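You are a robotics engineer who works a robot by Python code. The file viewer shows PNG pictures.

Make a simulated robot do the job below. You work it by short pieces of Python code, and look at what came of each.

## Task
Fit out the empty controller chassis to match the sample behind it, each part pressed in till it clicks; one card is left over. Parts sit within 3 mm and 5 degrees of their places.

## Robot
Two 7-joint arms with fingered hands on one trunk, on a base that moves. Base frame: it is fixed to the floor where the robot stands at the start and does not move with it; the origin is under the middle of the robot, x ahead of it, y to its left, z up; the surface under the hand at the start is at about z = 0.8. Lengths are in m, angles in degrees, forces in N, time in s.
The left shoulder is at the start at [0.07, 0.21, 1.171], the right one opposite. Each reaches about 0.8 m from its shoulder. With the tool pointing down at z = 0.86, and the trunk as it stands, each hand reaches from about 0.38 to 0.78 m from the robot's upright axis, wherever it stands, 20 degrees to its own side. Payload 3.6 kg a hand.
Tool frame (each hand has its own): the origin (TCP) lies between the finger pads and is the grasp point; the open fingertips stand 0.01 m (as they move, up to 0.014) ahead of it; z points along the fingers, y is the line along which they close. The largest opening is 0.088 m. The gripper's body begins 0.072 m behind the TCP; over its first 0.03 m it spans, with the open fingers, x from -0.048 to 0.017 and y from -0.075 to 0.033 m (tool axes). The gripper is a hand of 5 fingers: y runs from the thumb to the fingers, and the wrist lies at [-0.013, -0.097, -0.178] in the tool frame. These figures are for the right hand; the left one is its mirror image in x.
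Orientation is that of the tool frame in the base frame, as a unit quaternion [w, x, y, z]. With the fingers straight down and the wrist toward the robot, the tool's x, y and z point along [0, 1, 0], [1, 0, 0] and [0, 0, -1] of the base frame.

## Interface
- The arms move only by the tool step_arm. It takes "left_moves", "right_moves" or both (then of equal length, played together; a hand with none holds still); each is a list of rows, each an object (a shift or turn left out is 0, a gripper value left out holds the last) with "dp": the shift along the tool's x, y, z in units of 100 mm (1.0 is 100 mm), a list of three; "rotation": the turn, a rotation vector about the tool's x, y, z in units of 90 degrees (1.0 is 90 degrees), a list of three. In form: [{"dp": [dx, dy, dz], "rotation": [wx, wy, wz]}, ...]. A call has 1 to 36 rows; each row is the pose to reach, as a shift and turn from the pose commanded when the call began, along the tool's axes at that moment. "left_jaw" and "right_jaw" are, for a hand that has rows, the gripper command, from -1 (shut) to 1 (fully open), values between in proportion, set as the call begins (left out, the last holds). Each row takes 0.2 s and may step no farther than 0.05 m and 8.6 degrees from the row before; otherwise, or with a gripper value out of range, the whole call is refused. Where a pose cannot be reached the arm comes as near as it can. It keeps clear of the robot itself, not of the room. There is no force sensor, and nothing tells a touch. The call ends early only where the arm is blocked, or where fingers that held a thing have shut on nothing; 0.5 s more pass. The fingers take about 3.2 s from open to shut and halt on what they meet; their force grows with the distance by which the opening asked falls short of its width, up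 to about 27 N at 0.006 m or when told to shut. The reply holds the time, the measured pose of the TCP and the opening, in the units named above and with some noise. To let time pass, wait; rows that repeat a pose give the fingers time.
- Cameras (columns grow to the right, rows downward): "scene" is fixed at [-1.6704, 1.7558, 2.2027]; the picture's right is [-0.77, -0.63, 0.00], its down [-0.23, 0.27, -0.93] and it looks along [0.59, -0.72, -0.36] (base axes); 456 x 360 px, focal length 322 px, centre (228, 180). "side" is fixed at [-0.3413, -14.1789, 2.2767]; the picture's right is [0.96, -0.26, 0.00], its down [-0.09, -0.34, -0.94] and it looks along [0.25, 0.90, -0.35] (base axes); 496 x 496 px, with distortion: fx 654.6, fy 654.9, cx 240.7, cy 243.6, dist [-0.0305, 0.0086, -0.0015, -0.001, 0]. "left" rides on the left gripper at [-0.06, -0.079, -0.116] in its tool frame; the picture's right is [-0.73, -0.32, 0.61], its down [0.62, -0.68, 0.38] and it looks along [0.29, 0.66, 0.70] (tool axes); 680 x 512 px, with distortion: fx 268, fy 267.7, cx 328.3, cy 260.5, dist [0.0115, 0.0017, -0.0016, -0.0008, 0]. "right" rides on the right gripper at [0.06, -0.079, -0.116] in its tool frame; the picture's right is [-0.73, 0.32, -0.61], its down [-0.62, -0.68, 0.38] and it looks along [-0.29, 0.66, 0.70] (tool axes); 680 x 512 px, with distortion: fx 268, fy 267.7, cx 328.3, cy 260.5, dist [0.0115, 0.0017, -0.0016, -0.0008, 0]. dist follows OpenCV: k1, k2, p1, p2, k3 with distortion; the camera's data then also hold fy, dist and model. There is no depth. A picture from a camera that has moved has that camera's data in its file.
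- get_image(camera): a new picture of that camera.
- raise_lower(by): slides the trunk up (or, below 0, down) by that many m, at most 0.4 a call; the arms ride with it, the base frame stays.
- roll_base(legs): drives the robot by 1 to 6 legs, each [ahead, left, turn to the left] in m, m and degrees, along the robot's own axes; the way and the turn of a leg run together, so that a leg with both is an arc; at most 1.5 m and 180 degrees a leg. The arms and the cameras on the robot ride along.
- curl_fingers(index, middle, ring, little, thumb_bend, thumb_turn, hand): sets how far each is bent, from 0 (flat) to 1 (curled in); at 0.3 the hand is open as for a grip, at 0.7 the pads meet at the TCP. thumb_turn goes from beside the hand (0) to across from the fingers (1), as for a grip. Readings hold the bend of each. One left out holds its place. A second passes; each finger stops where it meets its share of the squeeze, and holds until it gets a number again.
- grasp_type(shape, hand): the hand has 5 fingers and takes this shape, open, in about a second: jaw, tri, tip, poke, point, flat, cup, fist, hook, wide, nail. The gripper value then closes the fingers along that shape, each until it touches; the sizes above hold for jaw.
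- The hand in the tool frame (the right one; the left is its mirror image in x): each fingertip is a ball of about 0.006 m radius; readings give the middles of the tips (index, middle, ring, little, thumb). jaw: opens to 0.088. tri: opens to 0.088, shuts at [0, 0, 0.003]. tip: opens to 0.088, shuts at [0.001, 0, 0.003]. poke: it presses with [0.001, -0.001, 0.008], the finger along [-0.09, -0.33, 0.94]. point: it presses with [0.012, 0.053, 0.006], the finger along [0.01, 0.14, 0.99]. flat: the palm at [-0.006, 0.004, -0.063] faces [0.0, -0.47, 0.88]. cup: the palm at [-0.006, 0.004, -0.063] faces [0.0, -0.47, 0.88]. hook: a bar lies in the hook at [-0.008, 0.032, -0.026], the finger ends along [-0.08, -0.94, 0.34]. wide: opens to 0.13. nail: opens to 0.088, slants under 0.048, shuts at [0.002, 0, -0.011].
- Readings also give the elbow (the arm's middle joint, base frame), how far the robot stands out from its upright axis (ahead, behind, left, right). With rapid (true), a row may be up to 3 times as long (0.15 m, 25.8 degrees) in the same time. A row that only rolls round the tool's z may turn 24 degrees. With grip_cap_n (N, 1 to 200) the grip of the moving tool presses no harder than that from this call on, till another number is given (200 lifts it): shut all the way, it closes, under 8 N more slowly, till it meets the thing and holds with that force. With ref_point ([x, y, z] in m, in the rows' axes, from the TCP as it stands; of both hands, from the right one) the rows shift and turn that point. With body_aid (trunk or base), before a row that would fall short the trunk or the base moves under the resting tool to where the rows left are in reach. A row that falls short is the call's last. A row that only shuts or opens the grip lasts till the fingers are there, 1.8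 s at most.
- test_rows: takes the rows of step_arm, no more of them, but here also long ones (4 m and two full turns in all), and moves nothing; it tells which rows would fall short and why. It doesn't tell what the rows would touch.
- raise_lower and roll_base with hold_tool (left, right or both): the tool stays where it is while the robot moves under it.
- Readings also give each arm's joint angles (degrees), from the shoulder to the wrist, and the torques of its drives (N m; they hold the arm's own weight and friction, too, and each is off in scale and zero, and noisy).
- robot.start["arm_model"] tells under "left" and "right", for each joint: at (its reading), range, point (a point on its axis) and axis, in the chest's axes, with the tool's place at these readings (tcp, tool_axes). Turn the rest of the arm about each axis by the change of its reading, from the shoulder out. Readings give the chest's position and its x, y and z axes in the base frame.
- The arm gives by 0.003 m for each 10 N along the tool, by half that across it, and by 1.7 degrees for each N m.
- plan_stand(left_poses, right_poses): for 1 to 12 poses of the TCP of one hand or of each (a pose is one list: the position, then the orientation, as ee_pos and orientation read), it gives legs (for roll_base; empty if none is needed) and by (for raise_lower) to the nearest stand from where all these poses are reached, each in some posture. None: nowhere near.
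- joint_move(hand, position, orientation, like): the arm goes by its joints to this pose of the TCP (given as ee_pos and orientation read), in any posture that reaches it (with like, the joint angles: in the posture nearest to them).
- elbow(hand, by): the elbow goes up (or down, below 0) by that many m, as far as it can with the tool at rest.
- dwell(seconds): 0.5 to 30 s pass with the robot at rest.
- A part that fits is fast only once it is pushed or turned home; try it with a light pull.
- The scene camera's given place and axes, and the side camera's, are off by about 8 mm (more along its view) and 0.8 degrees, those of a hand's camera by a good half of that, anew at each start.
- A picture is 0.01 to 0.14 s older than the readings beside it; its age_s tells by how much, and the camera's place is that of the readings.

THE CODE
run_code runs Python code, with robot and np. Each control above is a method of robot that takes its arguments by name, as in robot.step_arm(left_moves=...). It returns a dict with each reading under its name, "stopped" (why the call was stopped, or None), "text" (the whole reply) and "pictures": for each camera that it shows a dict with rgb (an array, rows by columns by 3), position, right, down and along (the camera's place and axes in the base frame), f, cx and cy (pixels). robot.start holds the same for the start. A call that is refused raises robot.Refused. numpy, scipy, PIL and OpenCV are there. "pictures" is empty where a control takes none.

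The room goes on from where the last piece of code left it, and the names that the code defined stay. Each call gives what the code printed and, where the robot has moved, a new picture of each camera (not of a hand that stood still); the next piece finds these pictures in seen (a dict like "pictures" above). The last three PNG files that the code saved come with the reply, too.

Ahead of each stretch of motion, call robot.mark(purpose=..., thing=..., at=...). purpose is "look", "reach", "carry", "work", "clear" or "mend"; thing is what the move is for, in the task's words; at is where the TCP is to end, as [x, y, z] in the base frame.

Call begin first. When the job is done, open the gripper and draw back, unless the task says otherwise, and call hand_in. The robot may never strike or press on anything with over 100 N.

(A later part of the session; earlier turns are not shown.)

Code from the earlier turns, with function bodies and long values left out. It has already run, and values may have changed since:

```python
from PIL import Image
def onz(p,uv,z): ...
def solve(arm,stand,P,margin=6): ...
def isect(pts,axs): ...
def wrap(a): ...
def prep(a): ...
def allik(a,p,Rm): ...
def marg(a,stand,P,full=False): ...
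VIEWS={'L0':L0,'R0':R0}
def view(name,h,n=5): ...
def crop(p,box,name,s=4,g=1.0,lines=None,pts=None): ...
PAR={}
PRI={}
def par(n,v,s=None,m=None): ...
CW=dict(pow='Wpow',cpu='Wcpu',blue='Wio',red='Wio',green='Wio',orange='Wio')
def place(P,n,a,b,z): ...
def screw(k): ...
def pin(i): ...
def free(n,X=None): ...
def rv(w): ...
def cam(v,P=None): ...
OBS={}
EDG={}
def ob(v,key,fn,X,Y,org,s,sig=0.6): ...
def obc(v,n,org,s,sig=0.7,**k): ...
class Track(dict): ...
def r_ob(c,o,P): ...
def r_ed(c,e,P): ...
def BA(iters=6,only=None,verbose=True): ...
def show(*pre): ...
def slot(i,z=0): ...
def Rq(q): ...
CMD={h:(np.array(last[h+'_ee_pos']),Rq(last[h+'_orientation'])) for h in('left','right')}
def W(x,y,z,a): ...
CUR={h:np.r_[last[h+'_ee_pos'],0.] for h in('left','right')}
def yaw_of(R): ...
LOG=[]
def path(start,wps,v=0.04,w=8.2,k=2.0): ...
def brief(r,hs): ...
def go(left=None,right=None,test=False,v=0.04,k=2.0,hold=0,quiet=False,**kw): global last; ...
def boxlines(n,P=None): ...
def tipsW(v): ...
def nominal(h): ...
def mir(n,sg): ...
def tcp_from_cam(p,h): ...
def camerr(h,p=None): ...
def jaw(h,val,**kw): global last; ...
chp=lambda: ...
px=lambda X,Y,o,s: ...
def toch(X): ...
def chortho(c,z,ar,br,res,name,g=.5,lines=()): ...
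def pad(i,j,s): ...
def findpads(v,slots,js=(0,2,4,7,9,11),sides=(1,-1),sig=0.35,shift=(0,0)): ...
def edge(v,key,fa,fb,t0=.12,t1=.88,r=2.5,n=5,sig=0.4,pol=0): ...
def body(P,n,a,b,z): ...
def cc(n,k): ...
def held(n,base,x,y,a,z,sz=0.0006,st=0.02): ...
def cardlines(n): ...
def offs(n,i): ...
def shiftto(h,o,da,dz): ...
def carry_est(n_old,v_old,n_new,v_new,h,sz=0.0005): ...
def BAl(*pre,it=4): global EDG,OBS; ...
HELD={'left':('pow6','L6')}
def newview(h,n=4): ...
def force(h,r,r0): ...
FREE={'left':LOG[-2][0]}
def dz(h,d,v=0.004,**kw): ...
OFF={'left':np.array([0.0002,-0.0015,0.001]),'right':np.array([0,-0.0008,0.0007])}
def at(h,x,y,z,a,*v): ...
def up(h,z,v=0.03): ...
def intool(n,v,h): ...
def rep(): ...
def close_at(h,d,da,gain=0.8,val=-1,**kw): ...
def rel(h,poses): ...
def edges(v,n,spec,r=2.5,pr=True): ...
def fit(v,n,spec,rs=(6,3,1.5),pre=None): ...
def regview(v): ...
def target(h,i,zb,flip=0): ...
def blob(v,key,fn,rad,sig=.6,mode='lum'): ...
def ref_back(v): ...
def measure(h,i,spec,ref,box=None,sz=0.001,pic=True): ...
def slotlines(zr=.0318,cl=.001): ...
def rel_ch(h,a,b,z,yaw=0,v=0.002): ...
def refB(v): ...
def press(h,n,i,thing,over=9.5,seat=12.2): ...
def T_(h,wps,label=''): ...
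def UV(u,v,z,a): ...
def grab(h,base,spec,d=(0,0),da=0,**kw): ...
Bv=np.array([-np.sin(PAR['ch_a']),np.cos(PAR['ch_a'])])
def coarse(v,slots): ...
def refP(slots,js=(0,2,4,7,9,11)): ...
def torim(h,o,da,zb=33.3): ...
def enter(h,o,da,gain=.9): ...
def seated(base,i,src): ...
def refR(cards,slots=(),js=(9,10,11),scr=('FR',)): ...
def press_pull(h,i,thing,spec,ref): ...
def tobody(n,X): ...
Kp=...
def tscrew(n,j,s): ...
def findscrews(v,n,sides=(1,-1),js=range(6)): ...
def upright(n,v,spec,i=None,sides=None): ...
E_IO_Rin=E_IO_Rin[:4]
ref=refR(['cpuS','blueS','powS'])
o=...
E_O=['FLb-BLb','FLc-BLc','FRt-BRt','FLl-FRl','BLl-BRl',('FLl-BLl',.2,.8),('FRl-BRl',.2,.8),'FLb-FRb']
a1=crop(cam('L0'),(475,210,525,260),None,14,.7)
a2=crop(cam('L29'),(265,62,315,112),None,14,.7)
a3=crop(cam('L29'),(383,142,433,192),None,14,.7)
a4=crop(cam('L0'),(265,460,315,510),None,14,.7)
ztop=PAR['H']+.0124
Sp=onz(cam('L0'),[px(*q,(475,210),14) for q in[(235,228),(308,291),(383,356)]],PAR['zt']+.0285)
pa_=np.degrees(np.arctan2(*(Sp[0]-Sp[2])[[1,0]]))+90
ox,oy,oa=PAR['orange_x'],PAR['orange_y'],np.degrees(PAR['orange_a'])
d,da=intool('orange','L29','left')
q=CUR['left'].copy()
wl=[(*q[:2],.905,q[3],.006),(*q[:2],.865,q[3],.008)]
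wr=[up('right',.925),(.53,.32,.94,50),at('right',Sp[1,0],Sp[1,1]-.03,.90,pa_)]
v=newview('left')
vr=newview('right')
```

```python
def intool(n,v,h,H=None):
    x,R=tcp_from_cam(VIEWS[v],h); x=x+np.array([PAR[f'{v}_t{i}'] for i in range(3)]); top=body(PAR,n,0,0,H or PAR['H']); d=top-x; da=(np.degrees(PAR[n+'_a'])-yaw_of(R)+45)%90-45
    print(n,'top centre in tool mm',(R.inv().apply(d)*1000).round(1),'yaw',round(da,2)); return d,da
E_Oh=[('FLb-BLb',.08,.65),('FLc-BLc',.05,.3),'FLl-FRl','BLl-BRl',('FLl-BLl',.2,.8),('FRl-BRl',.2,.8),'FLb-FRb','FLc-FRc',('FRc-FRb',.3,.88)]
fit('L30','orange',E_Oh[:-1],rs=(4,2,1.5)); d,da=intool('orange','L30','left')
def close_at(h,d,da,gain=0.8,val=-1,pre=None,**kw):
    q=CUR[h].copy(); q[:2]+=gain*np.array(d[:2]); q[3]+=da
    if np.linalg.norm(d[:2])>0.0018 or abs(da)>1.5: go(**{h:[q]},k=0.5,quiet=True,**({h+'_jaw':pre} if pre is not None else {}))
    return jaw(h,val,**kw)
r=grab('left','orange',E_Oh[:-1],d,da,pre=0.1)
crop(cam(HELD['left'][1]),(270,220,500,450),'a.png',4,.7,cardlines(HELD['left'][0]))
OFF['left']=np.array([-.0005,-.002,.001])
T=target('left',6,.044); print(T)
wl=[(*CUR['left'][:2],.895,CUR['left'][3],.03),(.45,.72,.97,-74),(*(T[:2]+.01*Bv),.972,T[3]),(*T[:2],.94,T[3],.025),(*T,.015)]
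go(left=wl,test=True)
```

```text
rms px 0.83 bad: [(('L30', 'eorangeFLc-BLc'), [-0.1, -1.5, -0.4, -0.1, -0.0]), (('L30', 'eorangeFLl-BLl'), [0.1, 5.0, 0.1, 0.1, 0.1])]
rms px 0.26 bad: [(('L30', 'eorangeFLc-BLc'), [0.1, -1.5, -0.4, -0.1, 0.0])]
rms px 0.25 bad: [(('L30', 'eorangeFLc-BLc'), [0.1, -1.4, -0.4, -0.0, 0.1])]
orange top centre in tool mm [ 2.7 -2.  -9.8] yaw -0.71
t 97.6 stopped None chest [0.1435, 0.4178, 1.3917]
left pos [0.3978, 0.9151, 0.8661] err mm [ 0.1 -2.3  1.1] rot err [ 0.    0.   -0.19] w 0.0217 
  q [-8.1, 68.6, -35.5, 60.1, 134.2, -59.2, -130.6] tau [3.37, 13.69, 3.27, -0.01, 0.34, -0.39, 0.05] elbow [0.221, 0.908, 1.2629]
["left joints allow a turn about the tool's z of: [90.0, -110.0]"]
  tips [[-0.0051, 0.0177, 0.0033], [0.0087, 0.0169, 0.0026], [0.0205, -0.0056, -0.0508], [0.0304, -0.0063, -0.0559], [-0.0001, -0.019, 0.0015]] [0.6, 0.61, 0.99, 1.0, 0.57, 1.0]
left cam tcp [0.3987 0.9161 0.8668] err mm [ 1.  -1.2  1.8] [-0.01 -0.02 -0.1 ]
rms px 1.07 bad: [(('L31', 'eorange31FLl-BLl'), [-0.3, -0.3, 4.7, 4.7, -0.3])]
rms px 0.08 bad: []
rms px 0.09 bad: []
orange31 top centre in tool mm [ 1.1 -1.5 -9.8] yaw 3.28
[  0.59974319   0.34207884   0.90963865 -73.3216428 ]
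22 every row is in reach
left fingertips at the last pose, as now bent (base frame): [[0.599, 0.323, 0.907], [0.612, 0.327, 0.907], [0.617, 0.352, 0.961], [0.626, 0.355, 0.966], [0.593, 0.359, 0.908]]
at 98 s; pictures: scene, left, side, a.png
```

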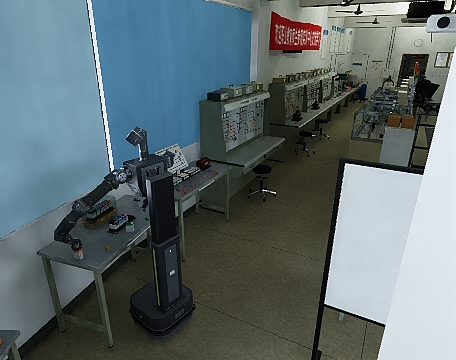

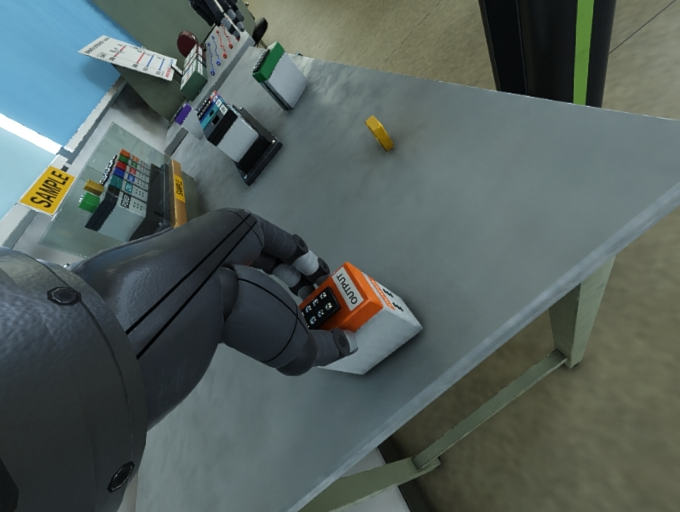

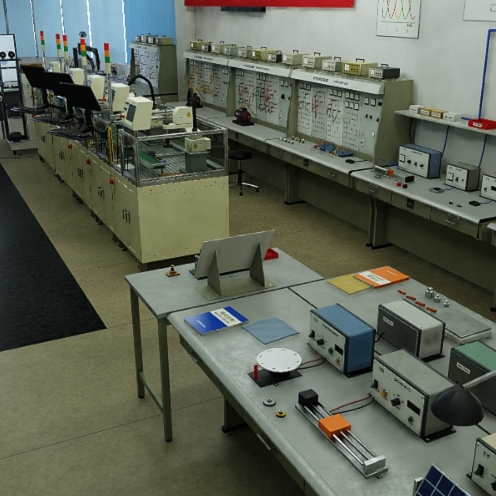

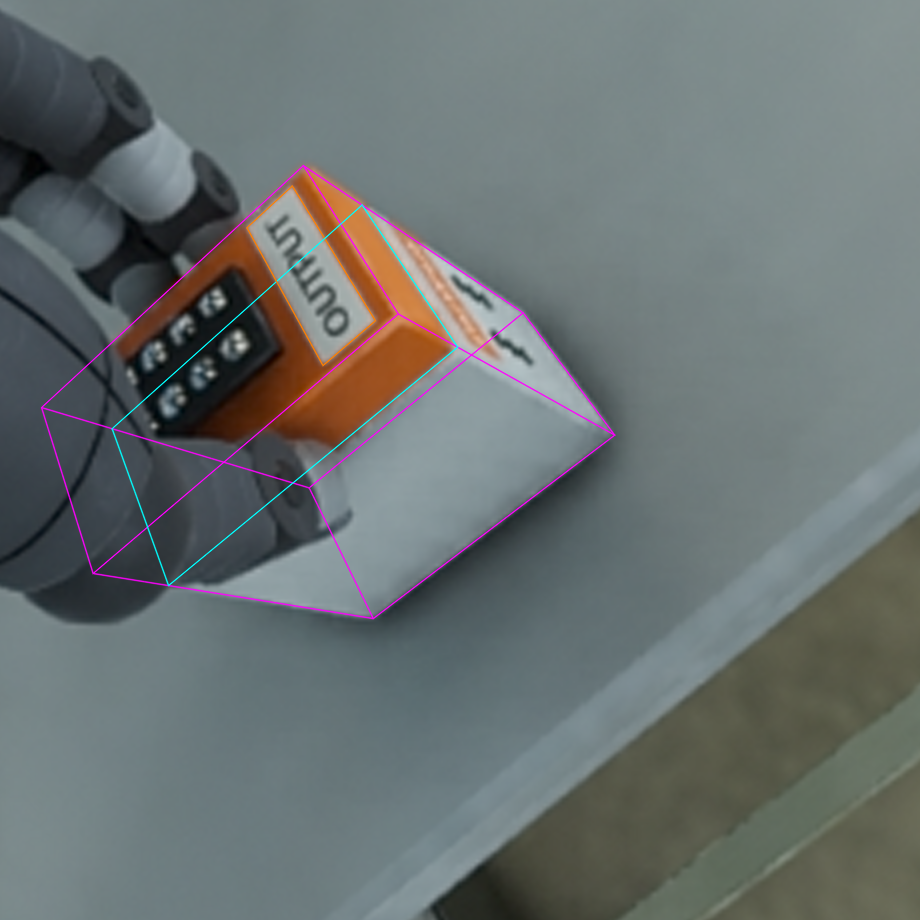

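```python
robot.mark(purpose='carry',thing='OUTPUT card',at=[T[0],T[1],0.879])
r=go(left=wl); FREE['left']=r
E_Oh=['FLb-BLb',('FLc-BLc',.05,.3),'FLl-FRl','BLl-BRl',('FLl-BLl',.2,.8),('FRl-BRl',.2,.8),'FLb-FRb','FLc-FRc',('BLb-BLc',.1,.6)]
refO=refR(['redS','blueS'],scr=('FR',))
o,da=measure('left',6,E_Oh,refO,sz=.0007)
crop(cam(HELD['left'][1]),(270,200,570,512),'b.png',4,.55,cardlines(HELD['left'][0])+slotlines()[16:]+cardlines('redS')+cardlines('blueS'),chp())
```

```text
t 103.3 stopped None chest [0.1458, 0.4151, 1.3916]
left pos [0.5997, 0.3387, 0.9089] err mm [-0.  -3.4 -0.7] rot err [0.1  0.13 0.  ] w 0.0202 
  q [31.4, 9.2, -58.3, 74.0, 48.3, -51.9, -29.4] tau [10.59, -2.22, 3.44, 5.14, 0.3, 0.5, 0.01] elbow [0.384, 0.6493, 1.1347]
["left joints allow a turn about the tool's z of: [60.0, -60.0]"]
left cam tcp [0.6013 0.3402 0.9091] err mm [ 1.5 -1.9 -0.5] [0.09 0.14 0.1 ]
if unslipped: orange32 bottom offset from slot (a,b,z) mm [ 0.32 -1.28 41.9 ] yaw 0.19 tilt a,b [0.3  0.33]
rms px 0.14 bad: []
orange32 bottom offset from slot (a,b,z) mm [-0.96 -1.36 41.97] yaw -0.64 tilt a,b [0.17 0.95]
at 103 s; pictures: scene, left, side, b.png
```

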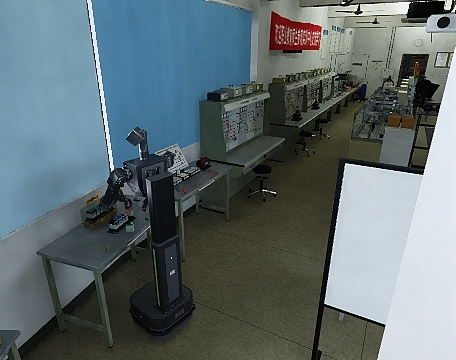

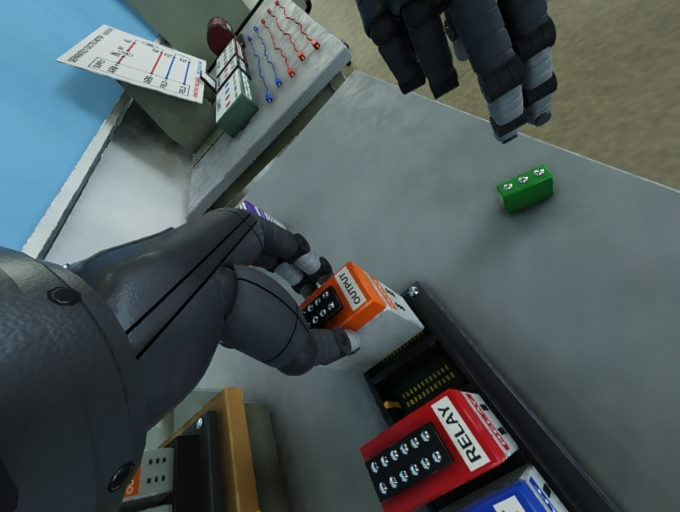

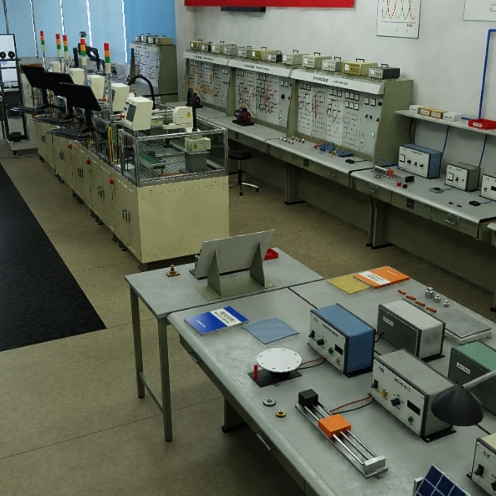

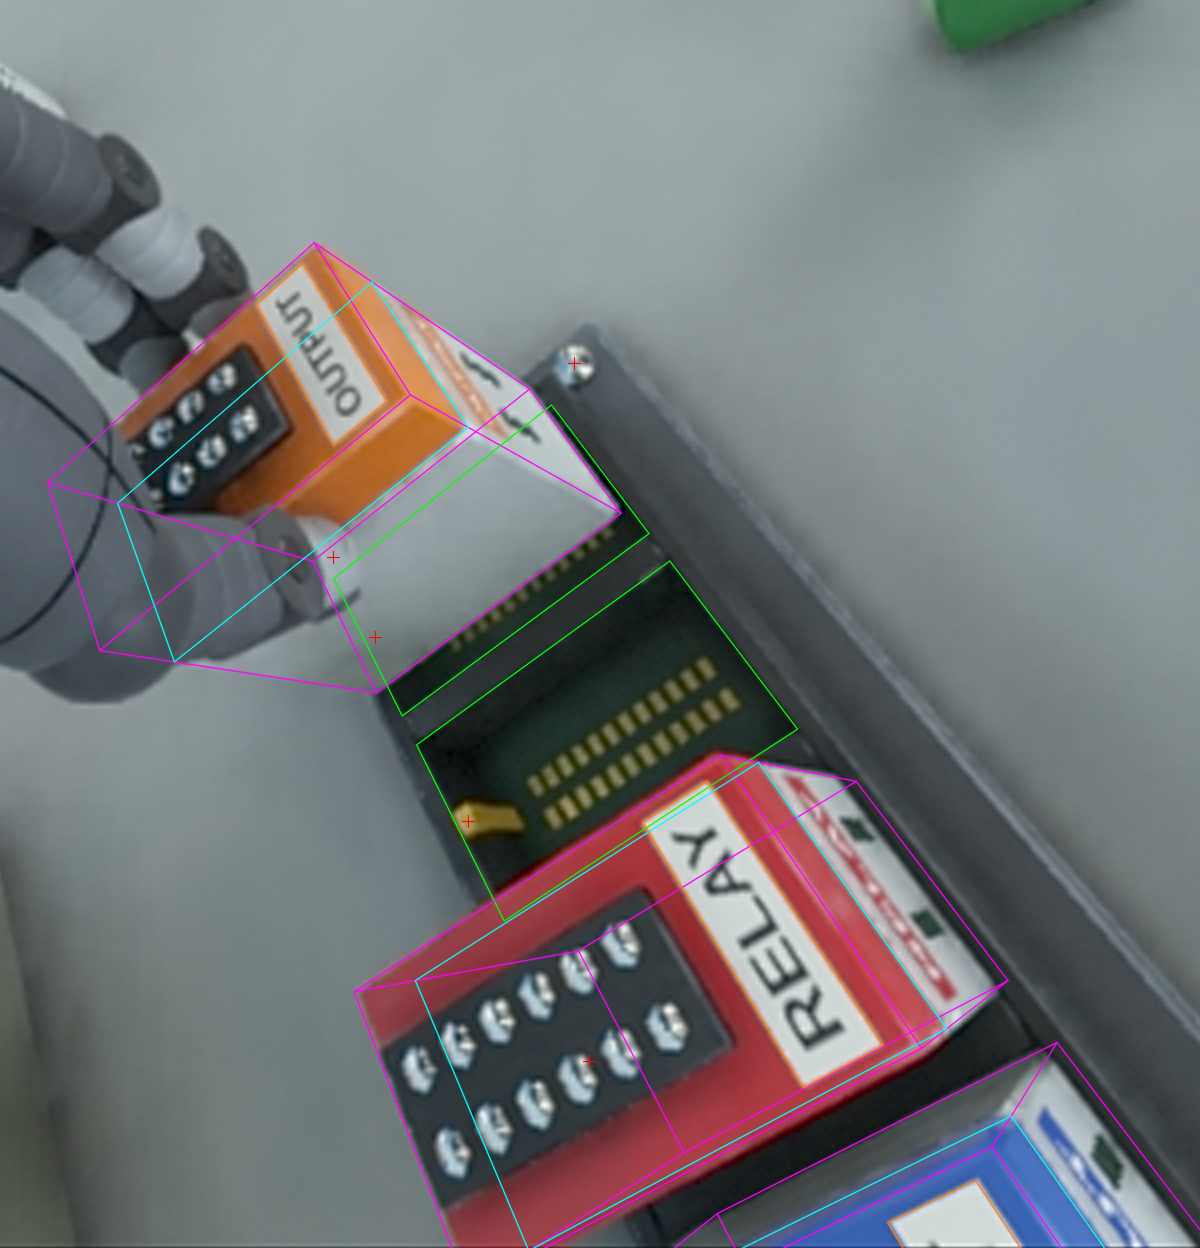

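```python
refO=refR(['redS','blueS'],(5,),js=(0,2,4,7,9,11))
for it in range(2): refO('L32'); BAl('L32','orange32','redS','R9')
offs('redS',4); o,da=offs('orange32',6)
o[:2]*=.75
r=torim('left',o,da*.7)
o,da=measure('left',6,E_Oh,refO,sz=.0005)
if np.abs(o[:2]).max()<0.0016:
    F=enter('left',o,da,gain=.8); o,da=measure('left',6,[e for e in E_Oh if e not in('FLb-BLb','FLb-FRb')],refO,sz=.0007)
```

```text
L32 pads 12 [ 0.01 -0.01] [0.08 0.14]
rms px 0.16 bad: []
L32 pads 12 [-0.08  0.02] [0.08 0.15]
rms px 0.16 bad: []
redS bottom offset from slot (a,b,z) mm [-0.26  0.12 12.4 ] yaw -0.27 tilt a,b [ 0.04 -0.  ]
orange32 bottom offset from slot (a,b,z) mm [-0.9  -1.39 42.04] yaw -0.66 tilt a,b [0.25 0.89]
t 104.5 stopped None chest [0.1458, 0.4151, 1.3916]
left pos [0.5986, 0.342, 0.8995] err mm [-1.4 -1.3 -1.4] rot err [ 0.21  0.15 -0.  ] w 0.0201 
  q [30.8, 9.2, -58.3, 72.9, 48.2, -50.7, -29.9] tau [10.4, -3.16, 3.17, 4.56, 0.26, 0.62, -0.01] elbow [0.3836, 0.652, 1.133]
["left joints allow a turn about the tool's z of: [60.0, -60.0]"]
left cam tcp [0.5994 0.3425 0.8998] err mm [-0.6 -0.8 -1.1] [0.24 0.39 0.26]
if unslipped: orange33 bottom offset from slot (a,b,z) mm [-1.24  2.22 33.18] yaw -0.06 tilt a,b [0.39 0.73]
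rms px 0.09 bad: []
orange33 bottom offset from slot (a,b,z) mm [-0.9   2.35 33.27] yaw -1.28 tilt a,b [0.45 0.62]
at 104 s; pictures: scene, left, side, b.png
```

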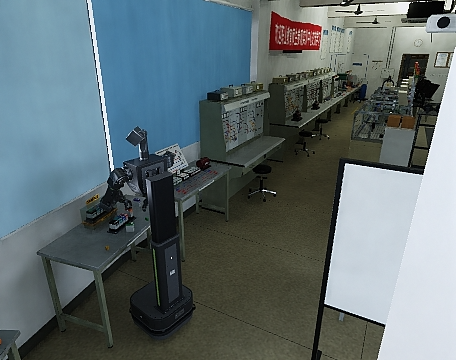

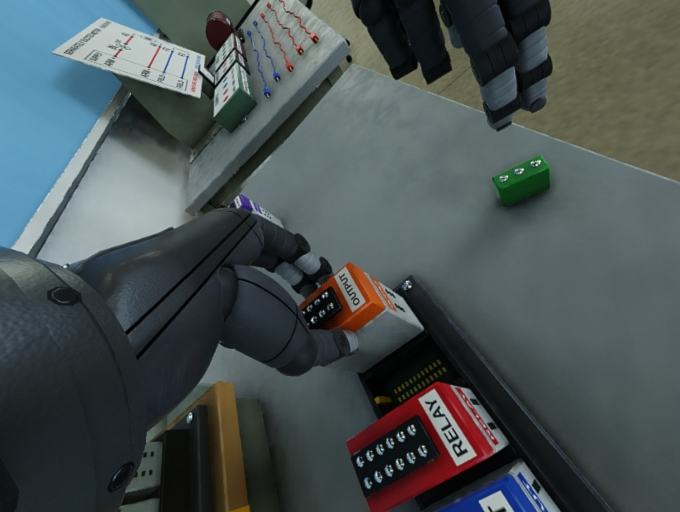

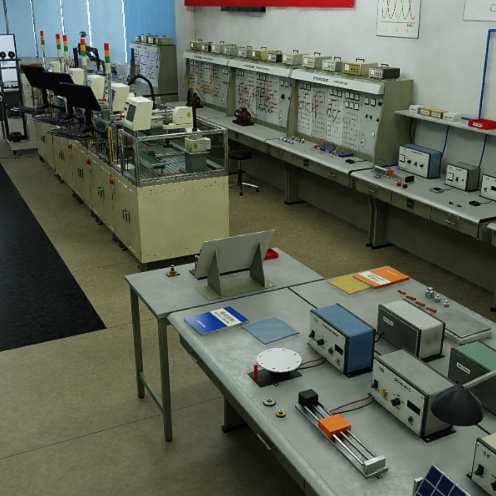

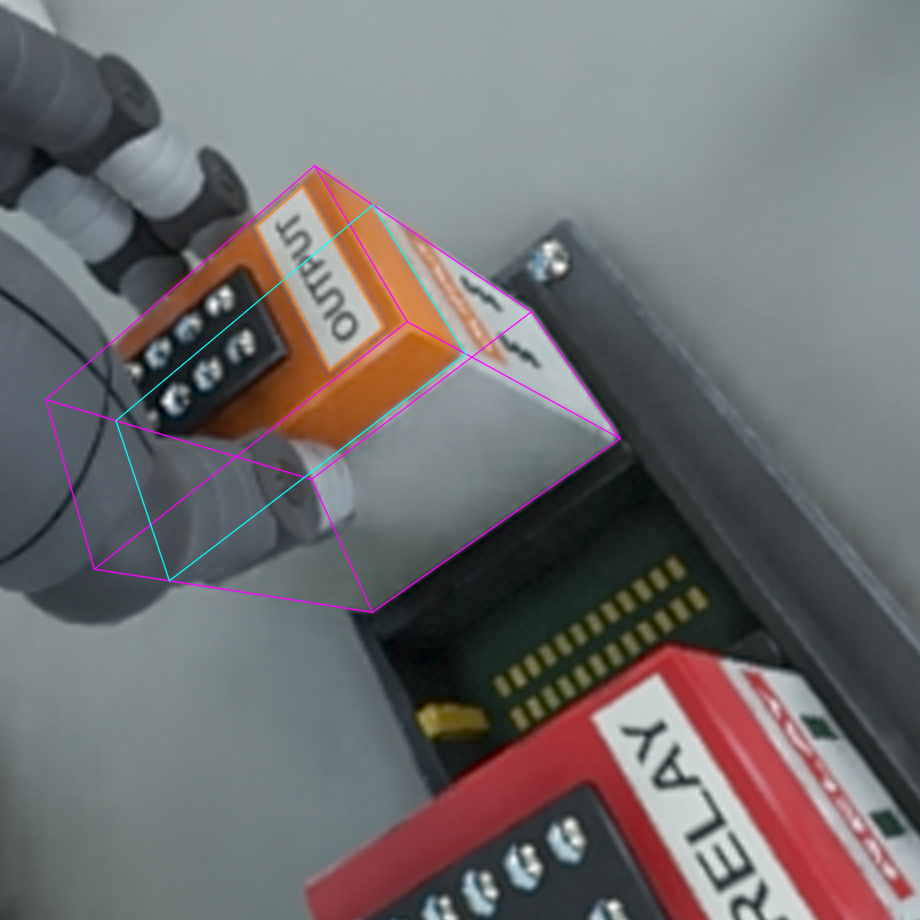

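```python
E_Oin=[e for e in E_Oh if e not in('FLb-BLb','FLb-FRb')]
F=enter('left',o,da*.9,gain=.95); o,da=measure('left',6,E_Oin,refO,sz=.0007)
```

```text
t 106.1 stopped None chest [0.1456, 0.4152, 1.3916]
left pos [0.5991, 0.3396, 0.8961] err mm [-2.5 -1.9  0.2] rot err [ 0.3   0.28 -0.34] w 0.0201 
  q [30.9, 8.4, -58.3, 71.4, 48.1, -50.1, -29.9] tau [11.47, -3.49, 3.03, 4.68, 0.25, 0.59, -0.01] elbow [0.3868, 0.6459, 1.1368]
["left joints allow a turn about the tool's z of: [60.0, -60.0]"]
force on hand N [ 0.1 -0.3 -0.7]
left cam tcp [0.6017 0.3399 0.8963] err mm [ 0.1 -1.6  0.4] [ 0.23  0.37 -0.38]
if unslipped: orange34 bottom offset from slot (a,b,z) mm [-0.05 -0.39 29.8 ] yaw -0.94 tilt a,b [0.44 0.56]
rms px 0.15 bad: []
orange34 bottom offset from slot (a,b,z) mm [-0.28  0.17 29.84] yaw -0.84 tilt a,b [0.62 0.09]
at 106 s; pictures: scene, left, side, b.png
```

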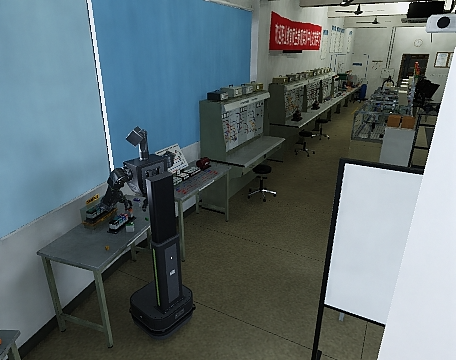

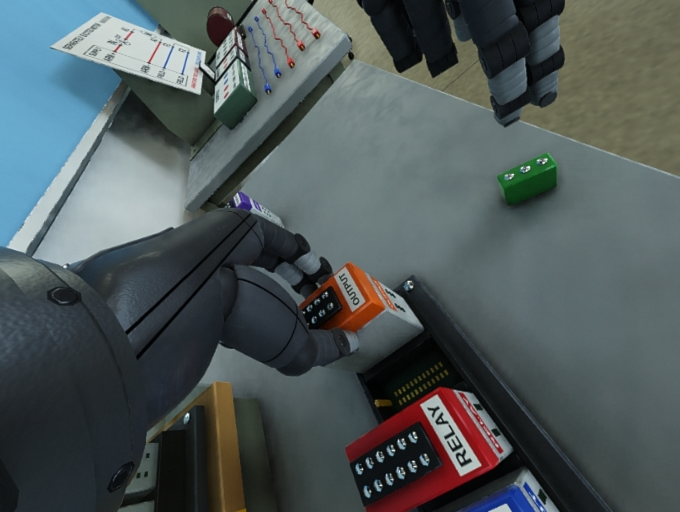

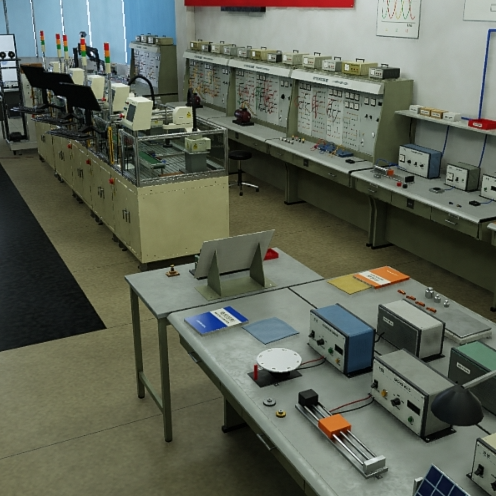

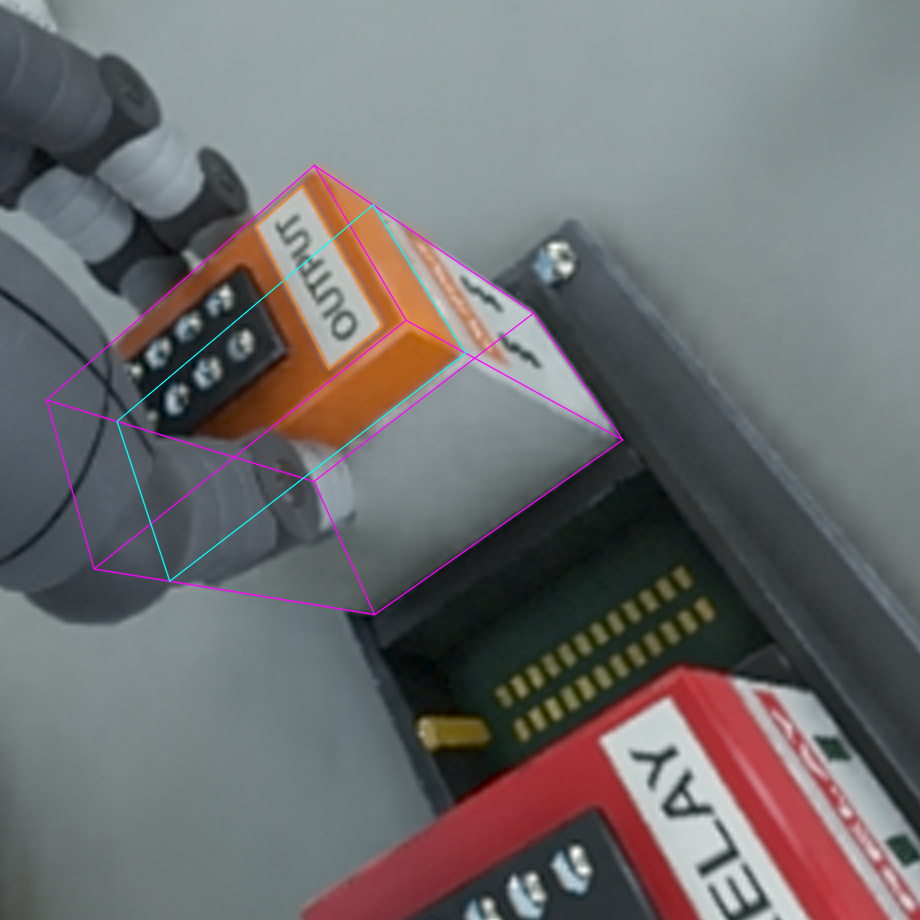

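```python
def press_pull(h,i,thing,spec,ref,sides=None):
    e0=np.mean([l[0][h+'_ee_pos'][2]-l[1][h][0][2] for l in LOG[-3:]])
    r=press(h,HELD[h][0],i,thing)
    measure(h,i,spec,ref,sz=.003,pic=False); upright(*HELD[h],spec,i,sides); o,da=offs(HELD[h][0],i)
    if o[2]<0.0137 and not r['stopped']:
        r=dz(h,r[h+'_ee_pos'][2]-CMD[h][0][2]-e0+0.0045,v=0.004)
        measure(h,i,spec,ref,sz=.003,pic=False); upright(*HELD[h],spec,i,sides); o,da=offs(HELD[h][0],i)
    crop(cam(HELD[h][1]),(270,220,500,450) if h=='left' else (150,220,380,450),'b.png',4,.6,cardlines(HELD[h][0]))
E_Oin=E_Oin[:-1]+[('BLb-BLc',.42,.6)]
press_pull('left',6,'OUTPUT card',E_Oin,refR(['redS']))
```

```text
t 107.7 stopped None chest [0.1414, 0.417, 1.3893]
left pos [0.5997, 0.3392, 0.8775] err mm [-1.7 -2.   8.7] rot err [ 0.19  0.26 -0.22] w 0.02 
  q [30.8, 6.4, -58.5, 65.4, 49.6, -46.8, -33.6] tau [5.57, -1.29, -0.06, -0.12, -0.4, 0.16, -0.2] elbow [0.3831, 0.6327, 1.1349]
["left joints allow a turn about the tool's z of: [40.0, -60.0]"]
force on hand N [-2.7  4.5 18.3]
left cam tcp [0.6017 0.3391 0.8761] err mm [ 0.3 -2.1  7.3] [ 0.06  0.41 -0.24]
if unslipped: orange35 bottom offset from slot (a,b,z) mm [-0.7  -1.09 10.78] yaw -0.68 tilt a,b [0.63 0.29]
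rms px 0.21 bad: []
orange35 bottom offset from slot (a,b,z) mm [-0.38  0.22 12.25] yaw 0.17 tilt a,b [ 0.31 -0.35]
rms px 0.19 bad: []
rms px 0.2 bad: []
rms px 0.2 bad: []
orange35 bottom offset from slot (a,b,z) mm [-0.04 -0.14 12.38] yaw 0.15 tilt a,b [ 0.04 -0.07]
t 109.0 stopped None chest [0.1457, 0.4158, 1.3902]
left pos [0.5996, 0.3394, 0.8789] err mm [-1.8 -1.8 -3.8] rot err [ 0.4   0.41 -0.22] w 0.0198 
  q [30.5, 7.3, -58.5, 67.7, 48.7, -47.8, -32.2] tau [15.64, -4.84, 5.73, 8.35, 0.47, 1.7, 0.06] elbow [0.384, 0.6385, 1.1341]
["left joints allow a turn about the tool's z of: [50.0, -60.0]"]
  tips [[-0.0067, 0.0167, 0.0033], [0.0085, 0.0153, 0.003], [-0.0012, -0.021, 0.0027]]
force on hand N [ -1.7  -0.7 -11.6]
left cam tcp [0.6    0.3396 0.8797] err mm [-1.4 -1.6 -3. ] [ 0.39  0.47 -0.28]
if unslipped: orange36 bottom offset from slot (a,b,z) mm [ 0.12  0.82 14.77] yaw 0.1 tilt a,b [-0.01 -0.4 ]
rms px 0.17 bad: []
orange36 bottom offset from slot (a,b,z) mm [-0.64  0.4  12.5 ] yaw 0.2 tilt a,b [ 0.43 -0.24]
rms px 0.17 bad: []
rms px 0.17 bad: []
rms px 0.16 bad: []
orange36 bottom offset from slot (a,b,z) mm [-0.17  0.09 12.64] yaw 0.11 tilt a,b [ 0.05 -0.02]
at 109 s; pictures: scene, left, side, b.png
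```

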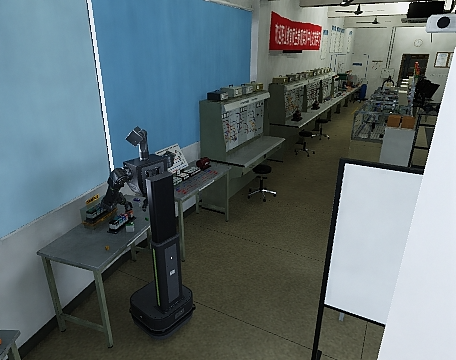

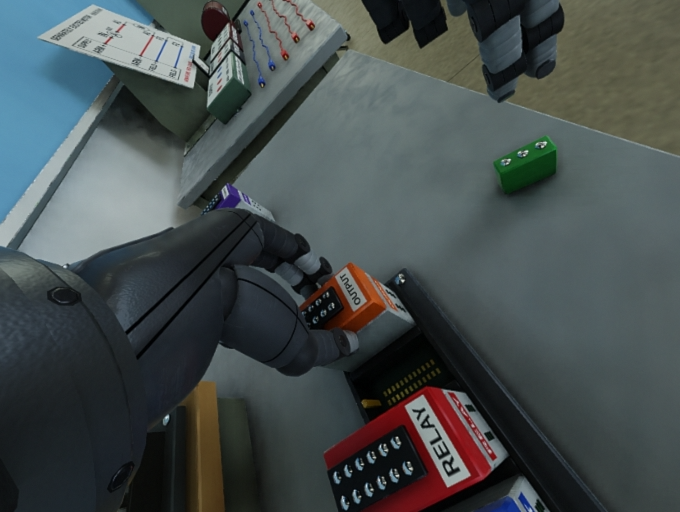

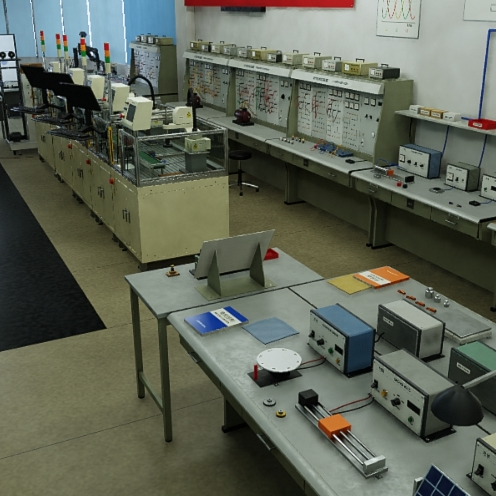

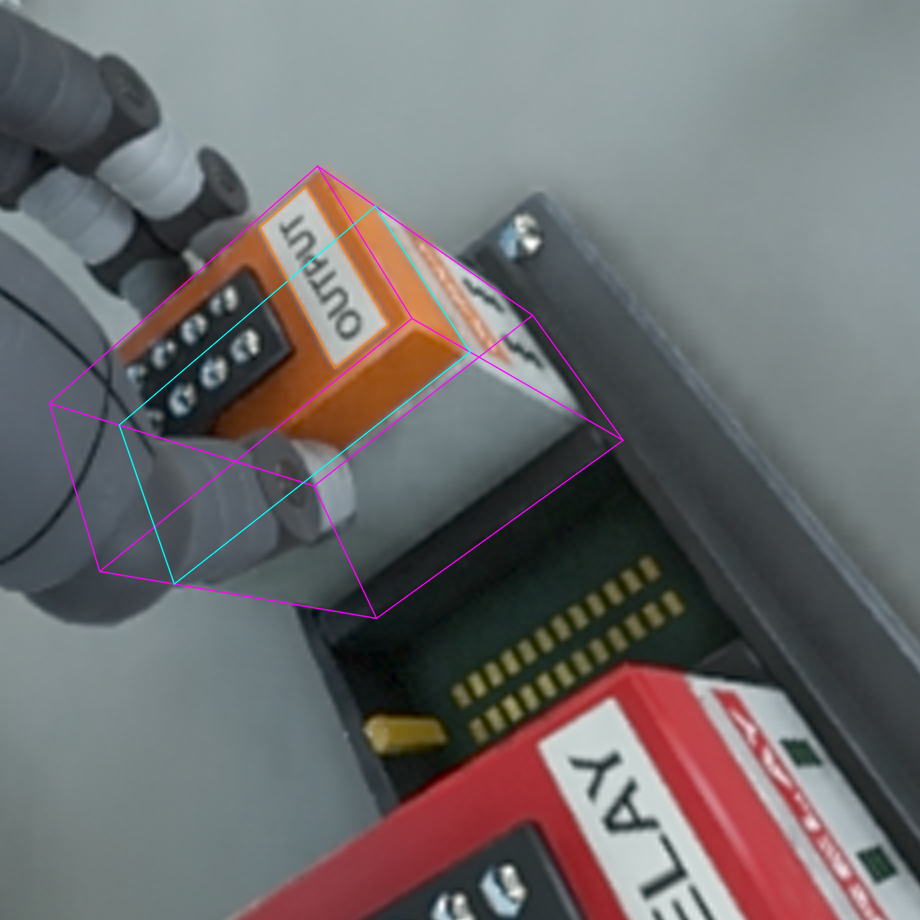

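```python
seated('orange',6,'orange36'); BK=dict(PAR)
DH={'Wplug':('Dplug','Hplug'),'Wyel':('Dyel','Hyel')}
_cc=cc
def cc(n,k):
    Wn=CW[n]
    if Wn not in DH: return _cc(n,k)
    Dn,Hn=DH[Wn]; sa=1 if 'B' in k else -1; sb=1 if 'L' in k else -1
    return lambda P: body(P,n,P[Dn]/2*sa,P[Wn]/2*sb,P[Hn] if 't' in k else 0)
par('Wplug',.030,.003);par('Dplug',.0125,.002);par('Hplug',.027,.004);par('Wyel',.022,.003);par('Dyel',.0085,.002);par('Hyel',.029,.005);par('gs',.010,.001);par('gz',.001,.001)
CW['plug']='Wplug';CW['yel']='Wyel'
for n,(x,y,a) in dict(plug=(.4685,.2555,88),yel=(.335,.73,8)).items(): par(n+'_x',x,.05);par(n+'_y',y,.05);par(n+'_a',np.radians(a),.5)
def gscrew(n,j): return lambda P: body(P,n,0,j*P['gs'],P['Hplug']+P['gz'])
obc('R10','plug',(170,240),6,BLt=(575,275),FLt=(528,352),FRt=(708,488),BRt=(754,401),FLb=(450,402),FRb=(628,526))
for j,a,b in((1,(590,336),(383,356)),(0,(649,377),(308,291)),(-1,(706,418),(235,228))):
    ob('R10',f'gplug{j}',gscrew('plug',j),*a,(170,240),6,.4); ob('L0',f'gplug{j}',gscrew('plug',j),*b,(475,210),14,.4)
obc('L29','yel',(383,142),14,FLt=(385,295),BLt=(285,378),FRt=(262,155),BRt=(168,228),FLb=(518,503),BLb=(425,580))
obc('L0','yel',(265,460),14,BLt=(172,392),FLt=(198,497),BRt=(305,283),FLb=(385,450),FRb=(520,335))
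obc('L14','yel',(480,0),6,FRb=(738,225),BRb=(786,243),BLb=(1000,105))
small=lambda n:n.startswith(('plug','yel','R10_','L29_','L30_','green','splug','syel')) or n[1:] in('plug','yel') or n in('gs','gz')
BA(5,only=small,verbose=False)
edges('R10','green',['FRc-BRc','FLc-FRc','FRb-BRb','FLb-FRb'],r=2.5,pr=False)
def addg(v,n): return [blob(v,f'g{n}{j}',gscrew(n,j),.0022,.5) for j in(1,0,-1)]
for v in('L32','L34'): edges(v,'plug',['BLb-BRb','FLt-FRt',('BLt-BLb',.2,.8),('FRt-FRb',.2,.8)],r=2.5,pr=False)
edges('R10','plug',['FLb-FRb','BLt-BRt',('FRt-FRb',.2,.8),('BLt-BLb',.2,.8),('FRt-BRt',.2,.8),('FLb-BLb',.2,.8)],r=2,pr=False)
BA(4,only=small,verbose=False); show('plug','yel','green','Wp','Dp','Hp','Wy','Dy','Hy','gs','gz','R10')
X=body(PAR,'smp',0,PAR['pb2']-PAR['pb1'],0); held('syel','yel',X[0],X[1],np.degrees(PAR['smp_a']),PAR['smp_z']+PAR['H']-.010,sz=.004,st=.001)
X=body(PAR,'smp',0,0,0); held('splug','plug',X[0],X[1],np.degrees(PAR['smp_a']),PAR['smp_z']+PAR['H']-.010,sz=.004,st=.001)
a1=crop(cam('L34'),(490,140,570,220),None,8,.7,boxlines('plug')); a2=crop(cam('L30'),(342,95,422,175),None,8,.7,boxlines('yel'))
a3=crop(cam('L1'),(420,38,500,118),None,8,.7,boxlines('splug')+boxlines('syel')); a4=crop(cam('L5'),(205,62,295,152),None,640/90+1e-6,.7,boxlines('splug')+boxlines('syel'))
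Image.fromarray(np.vstack([np.hstack([a1,a2]),np.hstack([a3,a4])])).save('a.png')
```

```text
Wpow=49.1±0.0  green_x=428.5±0.3  green_y=457.3±0.4  green_a=40.46±0.64°  R10_t0=1.6±0.4  R10_r0=0.02±0.07°  R10_t1=0.6±0.4  R10_r1=-0.03±0.08°  R10_t2=-1.2±0.5  R10_r2=0.04±0.07°  Wplug=30.6±0.1  Dplug=13.0±0.3  Hplug=24.9±0.3  Wyel=22.5±0.4  Dyel=9.4±0.4  Hyel=29.2±0.5  gs=9.9±0.2  gz=1.6±0.4  plug_x=469.9±0.1  plug_y=255.3±0.1  plug_a=86.97±0.48°  yel_x=332.3±0.2  yel_y=727.2±0.2  yel_a=6.46±1.05°
at 109 s; pictures: a.png
```

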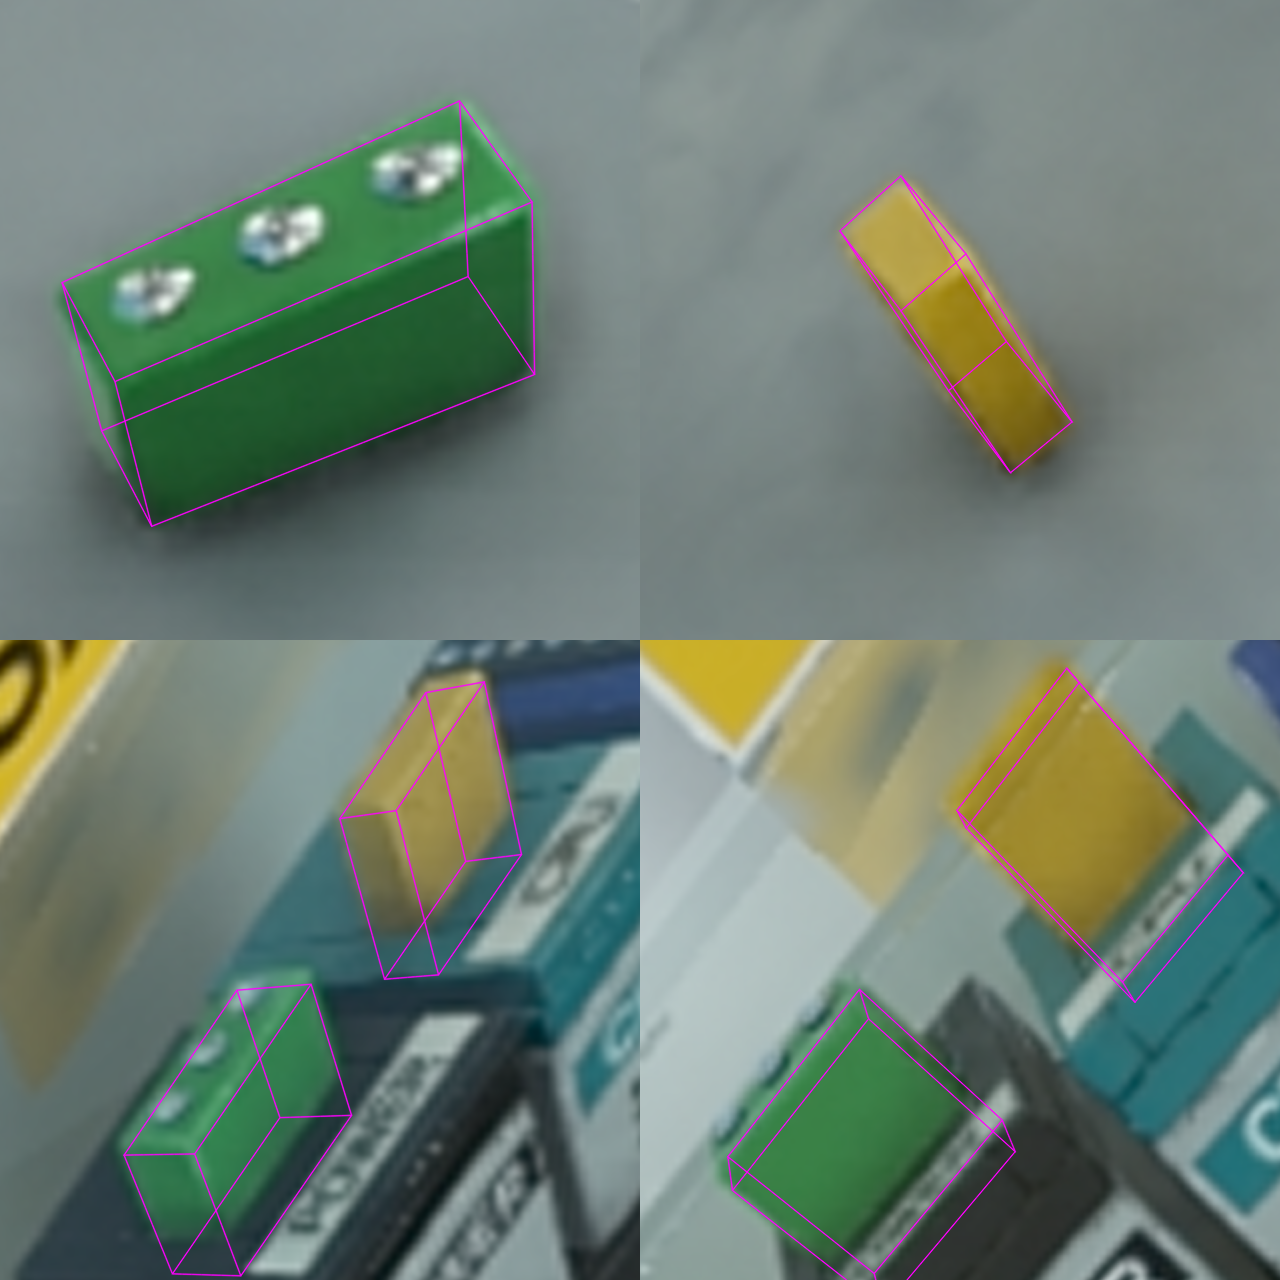

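```python
for it in range(2):
    for n in('splug','syel'):
        edges('L1',n,['BLt-BRt',('BRt-FRt',.2,.8),('FRt-FRb',.1,.5),('BLt-BLb',.1,.5)],r=3,pr=False); edges('L5',n,[('FRt-FRb',.15,.5),('BLt-BLb',.15,.5)]+(['BLt-BRt'] if n=='syel' else []),r=3,pr=False); edges('R1',n,['BLt-BRt',('BRt-FRt',.2,.8),('BLt-FLt',.2,.8)],r=2,pr=False)
    BA(3,only=lambda n:n.startswith(('splug','syel')),verbose=False)
print('depths',[(PAR['smp_z']+PAR['H']-PAR[n+'_z'])*1000 for n in('splug','syel')])
yx,yy,ya=PAR['yel_x'],PAR['yel_y'],np.degrees(PAR['yel_a'])
d,da=intool('plug','R10','right',PAR['Hplug'])
qr=at('right',PAR['plug_x'],PAR['plug_y'],.8235,np.degrees(PAR['plug_a']))
wl=[up('left',.925),(.48,.60,.935,-35),at('left',yx+.01,yy-.008,.90,ya),at('left',yx,yy,.865,ya,.025)]
wr=[(*qr[:2],.86,qr[3],.006),(*qr,.006)]
go(left=wl,right=wr,test=True)
robot.mark(purpose='clear',thing='OUTPUT card',at=[0.6,0.341,0.925])
r=jaw('left',0.0)
robot.mark(purpose='reach',thing='green plug (right hand), yellow part (left hand)',at=[PAR['plug_x'],PAR['plug_y'],0.8235])
r=go(left=wl,right=wr,right_jaw=-0.15)
vl=newview('left'); v=newview('right')
crop(cam(vl),(290,250,450,410),'a.png',6,.7,boxlines('yel'))
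crop(cam(v),(210,230,370,390),'b.png',6,.7,boxlines('plug'),tipsW(v))
```

```text
depths [np.float64(7.516002385300119), np.float64(8.47477367153257)]
plug top centre in tool mm [ 0.  28.6 72.3] yaw -1.28
18 every row is in reach
left fingertips at the last pose, as now bent (base frame): [[0.35, 0.723, 0.862], [0.347, 0.737, 0.862], [0.327, 0.748, 0.92], [0.324, 0.758, 0.924], [0.312, 0.725, 0.863]]
right fingertips at the last pose, as now bent (base frame): [[0.465, 0.299, 0.82], [0.48, 0.299, 0.819], [0.49, 0.248, 0.87], [0.5, 0.247, 0.875], [0.468, 0.211, 0.821]]
t 110.6 stopped None chest [0.1445, 0.4153, 1.3892]
left pos [0.6, 0.3412, 0.8839] err mm [-1.4  0.   1.2] rot err [ 0.17  0.38 -0.34] w 0.0436 
  q [30.6, 7.4, -58.4, 68.2, 48.8, -48.1, -32.0] tau [10.47, -2.67, 2.76, 4.53, 0.19, 0.42, 0.03] elbow [0.3846, 0.6401, 1.1338]
["left joints allow a turn about the tool's z of: [50.0, -60.0]"]
  tips [[-0.0076, 0.0273, 0.0039], [0.008, 0.0276, 0.0041], [0.0222, -0.0057, -0.0482], [0.0316, -0.0072, -0.0525], [0.0, -0.0284, 0.0015]] [0.5, 0.5, 0.96, 0.96, 0.5, 1.0]
t 115.6 stopped None chest [0.1435, 0.4157, 1.3896]
left pos [0.3315, 0.7285, 0.8658] err mm [-1.3 -0.7  1.8] rot err [ 0.15  0.17 -0.14] w 0.0436 
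  q [-57.2, 29.8, 0.9, 117.1, -10.6, -26.3, 44.9] tau [-3.95, 2.71, 1.54, 3.76, -0.2, 0.36, 0.0] elbow [0.007, 0.7777, 1.2232]
right pos [0.4709, 0.2557, 0.8255] err mm [-0.   0.9  3.5] rot err [-0.11  0.    0.28] w 0.0375 
  q [63.0, 39.0, -134.7, 87.1, 0.1, 7.5, 45.8] tau [10.76, 1.06, 3.36, 1.22, 0.02, 0.47, -0.14] elbow [0.4218, 0.0241, 1.2591]
["left joints allow a turn about the tool's z of: [60.0, -50.0]", "right joints allow a turn about the tool's z of: [160.0, -240.0]"]
left cam tcp [0.3326 0.7284 0.8659] err mm [-0.1 -0.8  1.9] [-0.01  0.16 -0.11]
right cam tcp [0.4684 0.2546 0.8257] err mm [-2.5 -0.2  3.7] [-0.06  0.05  0.3 ]
at 116 s; pictures: scene, right, left, side, a.png, b.png
```

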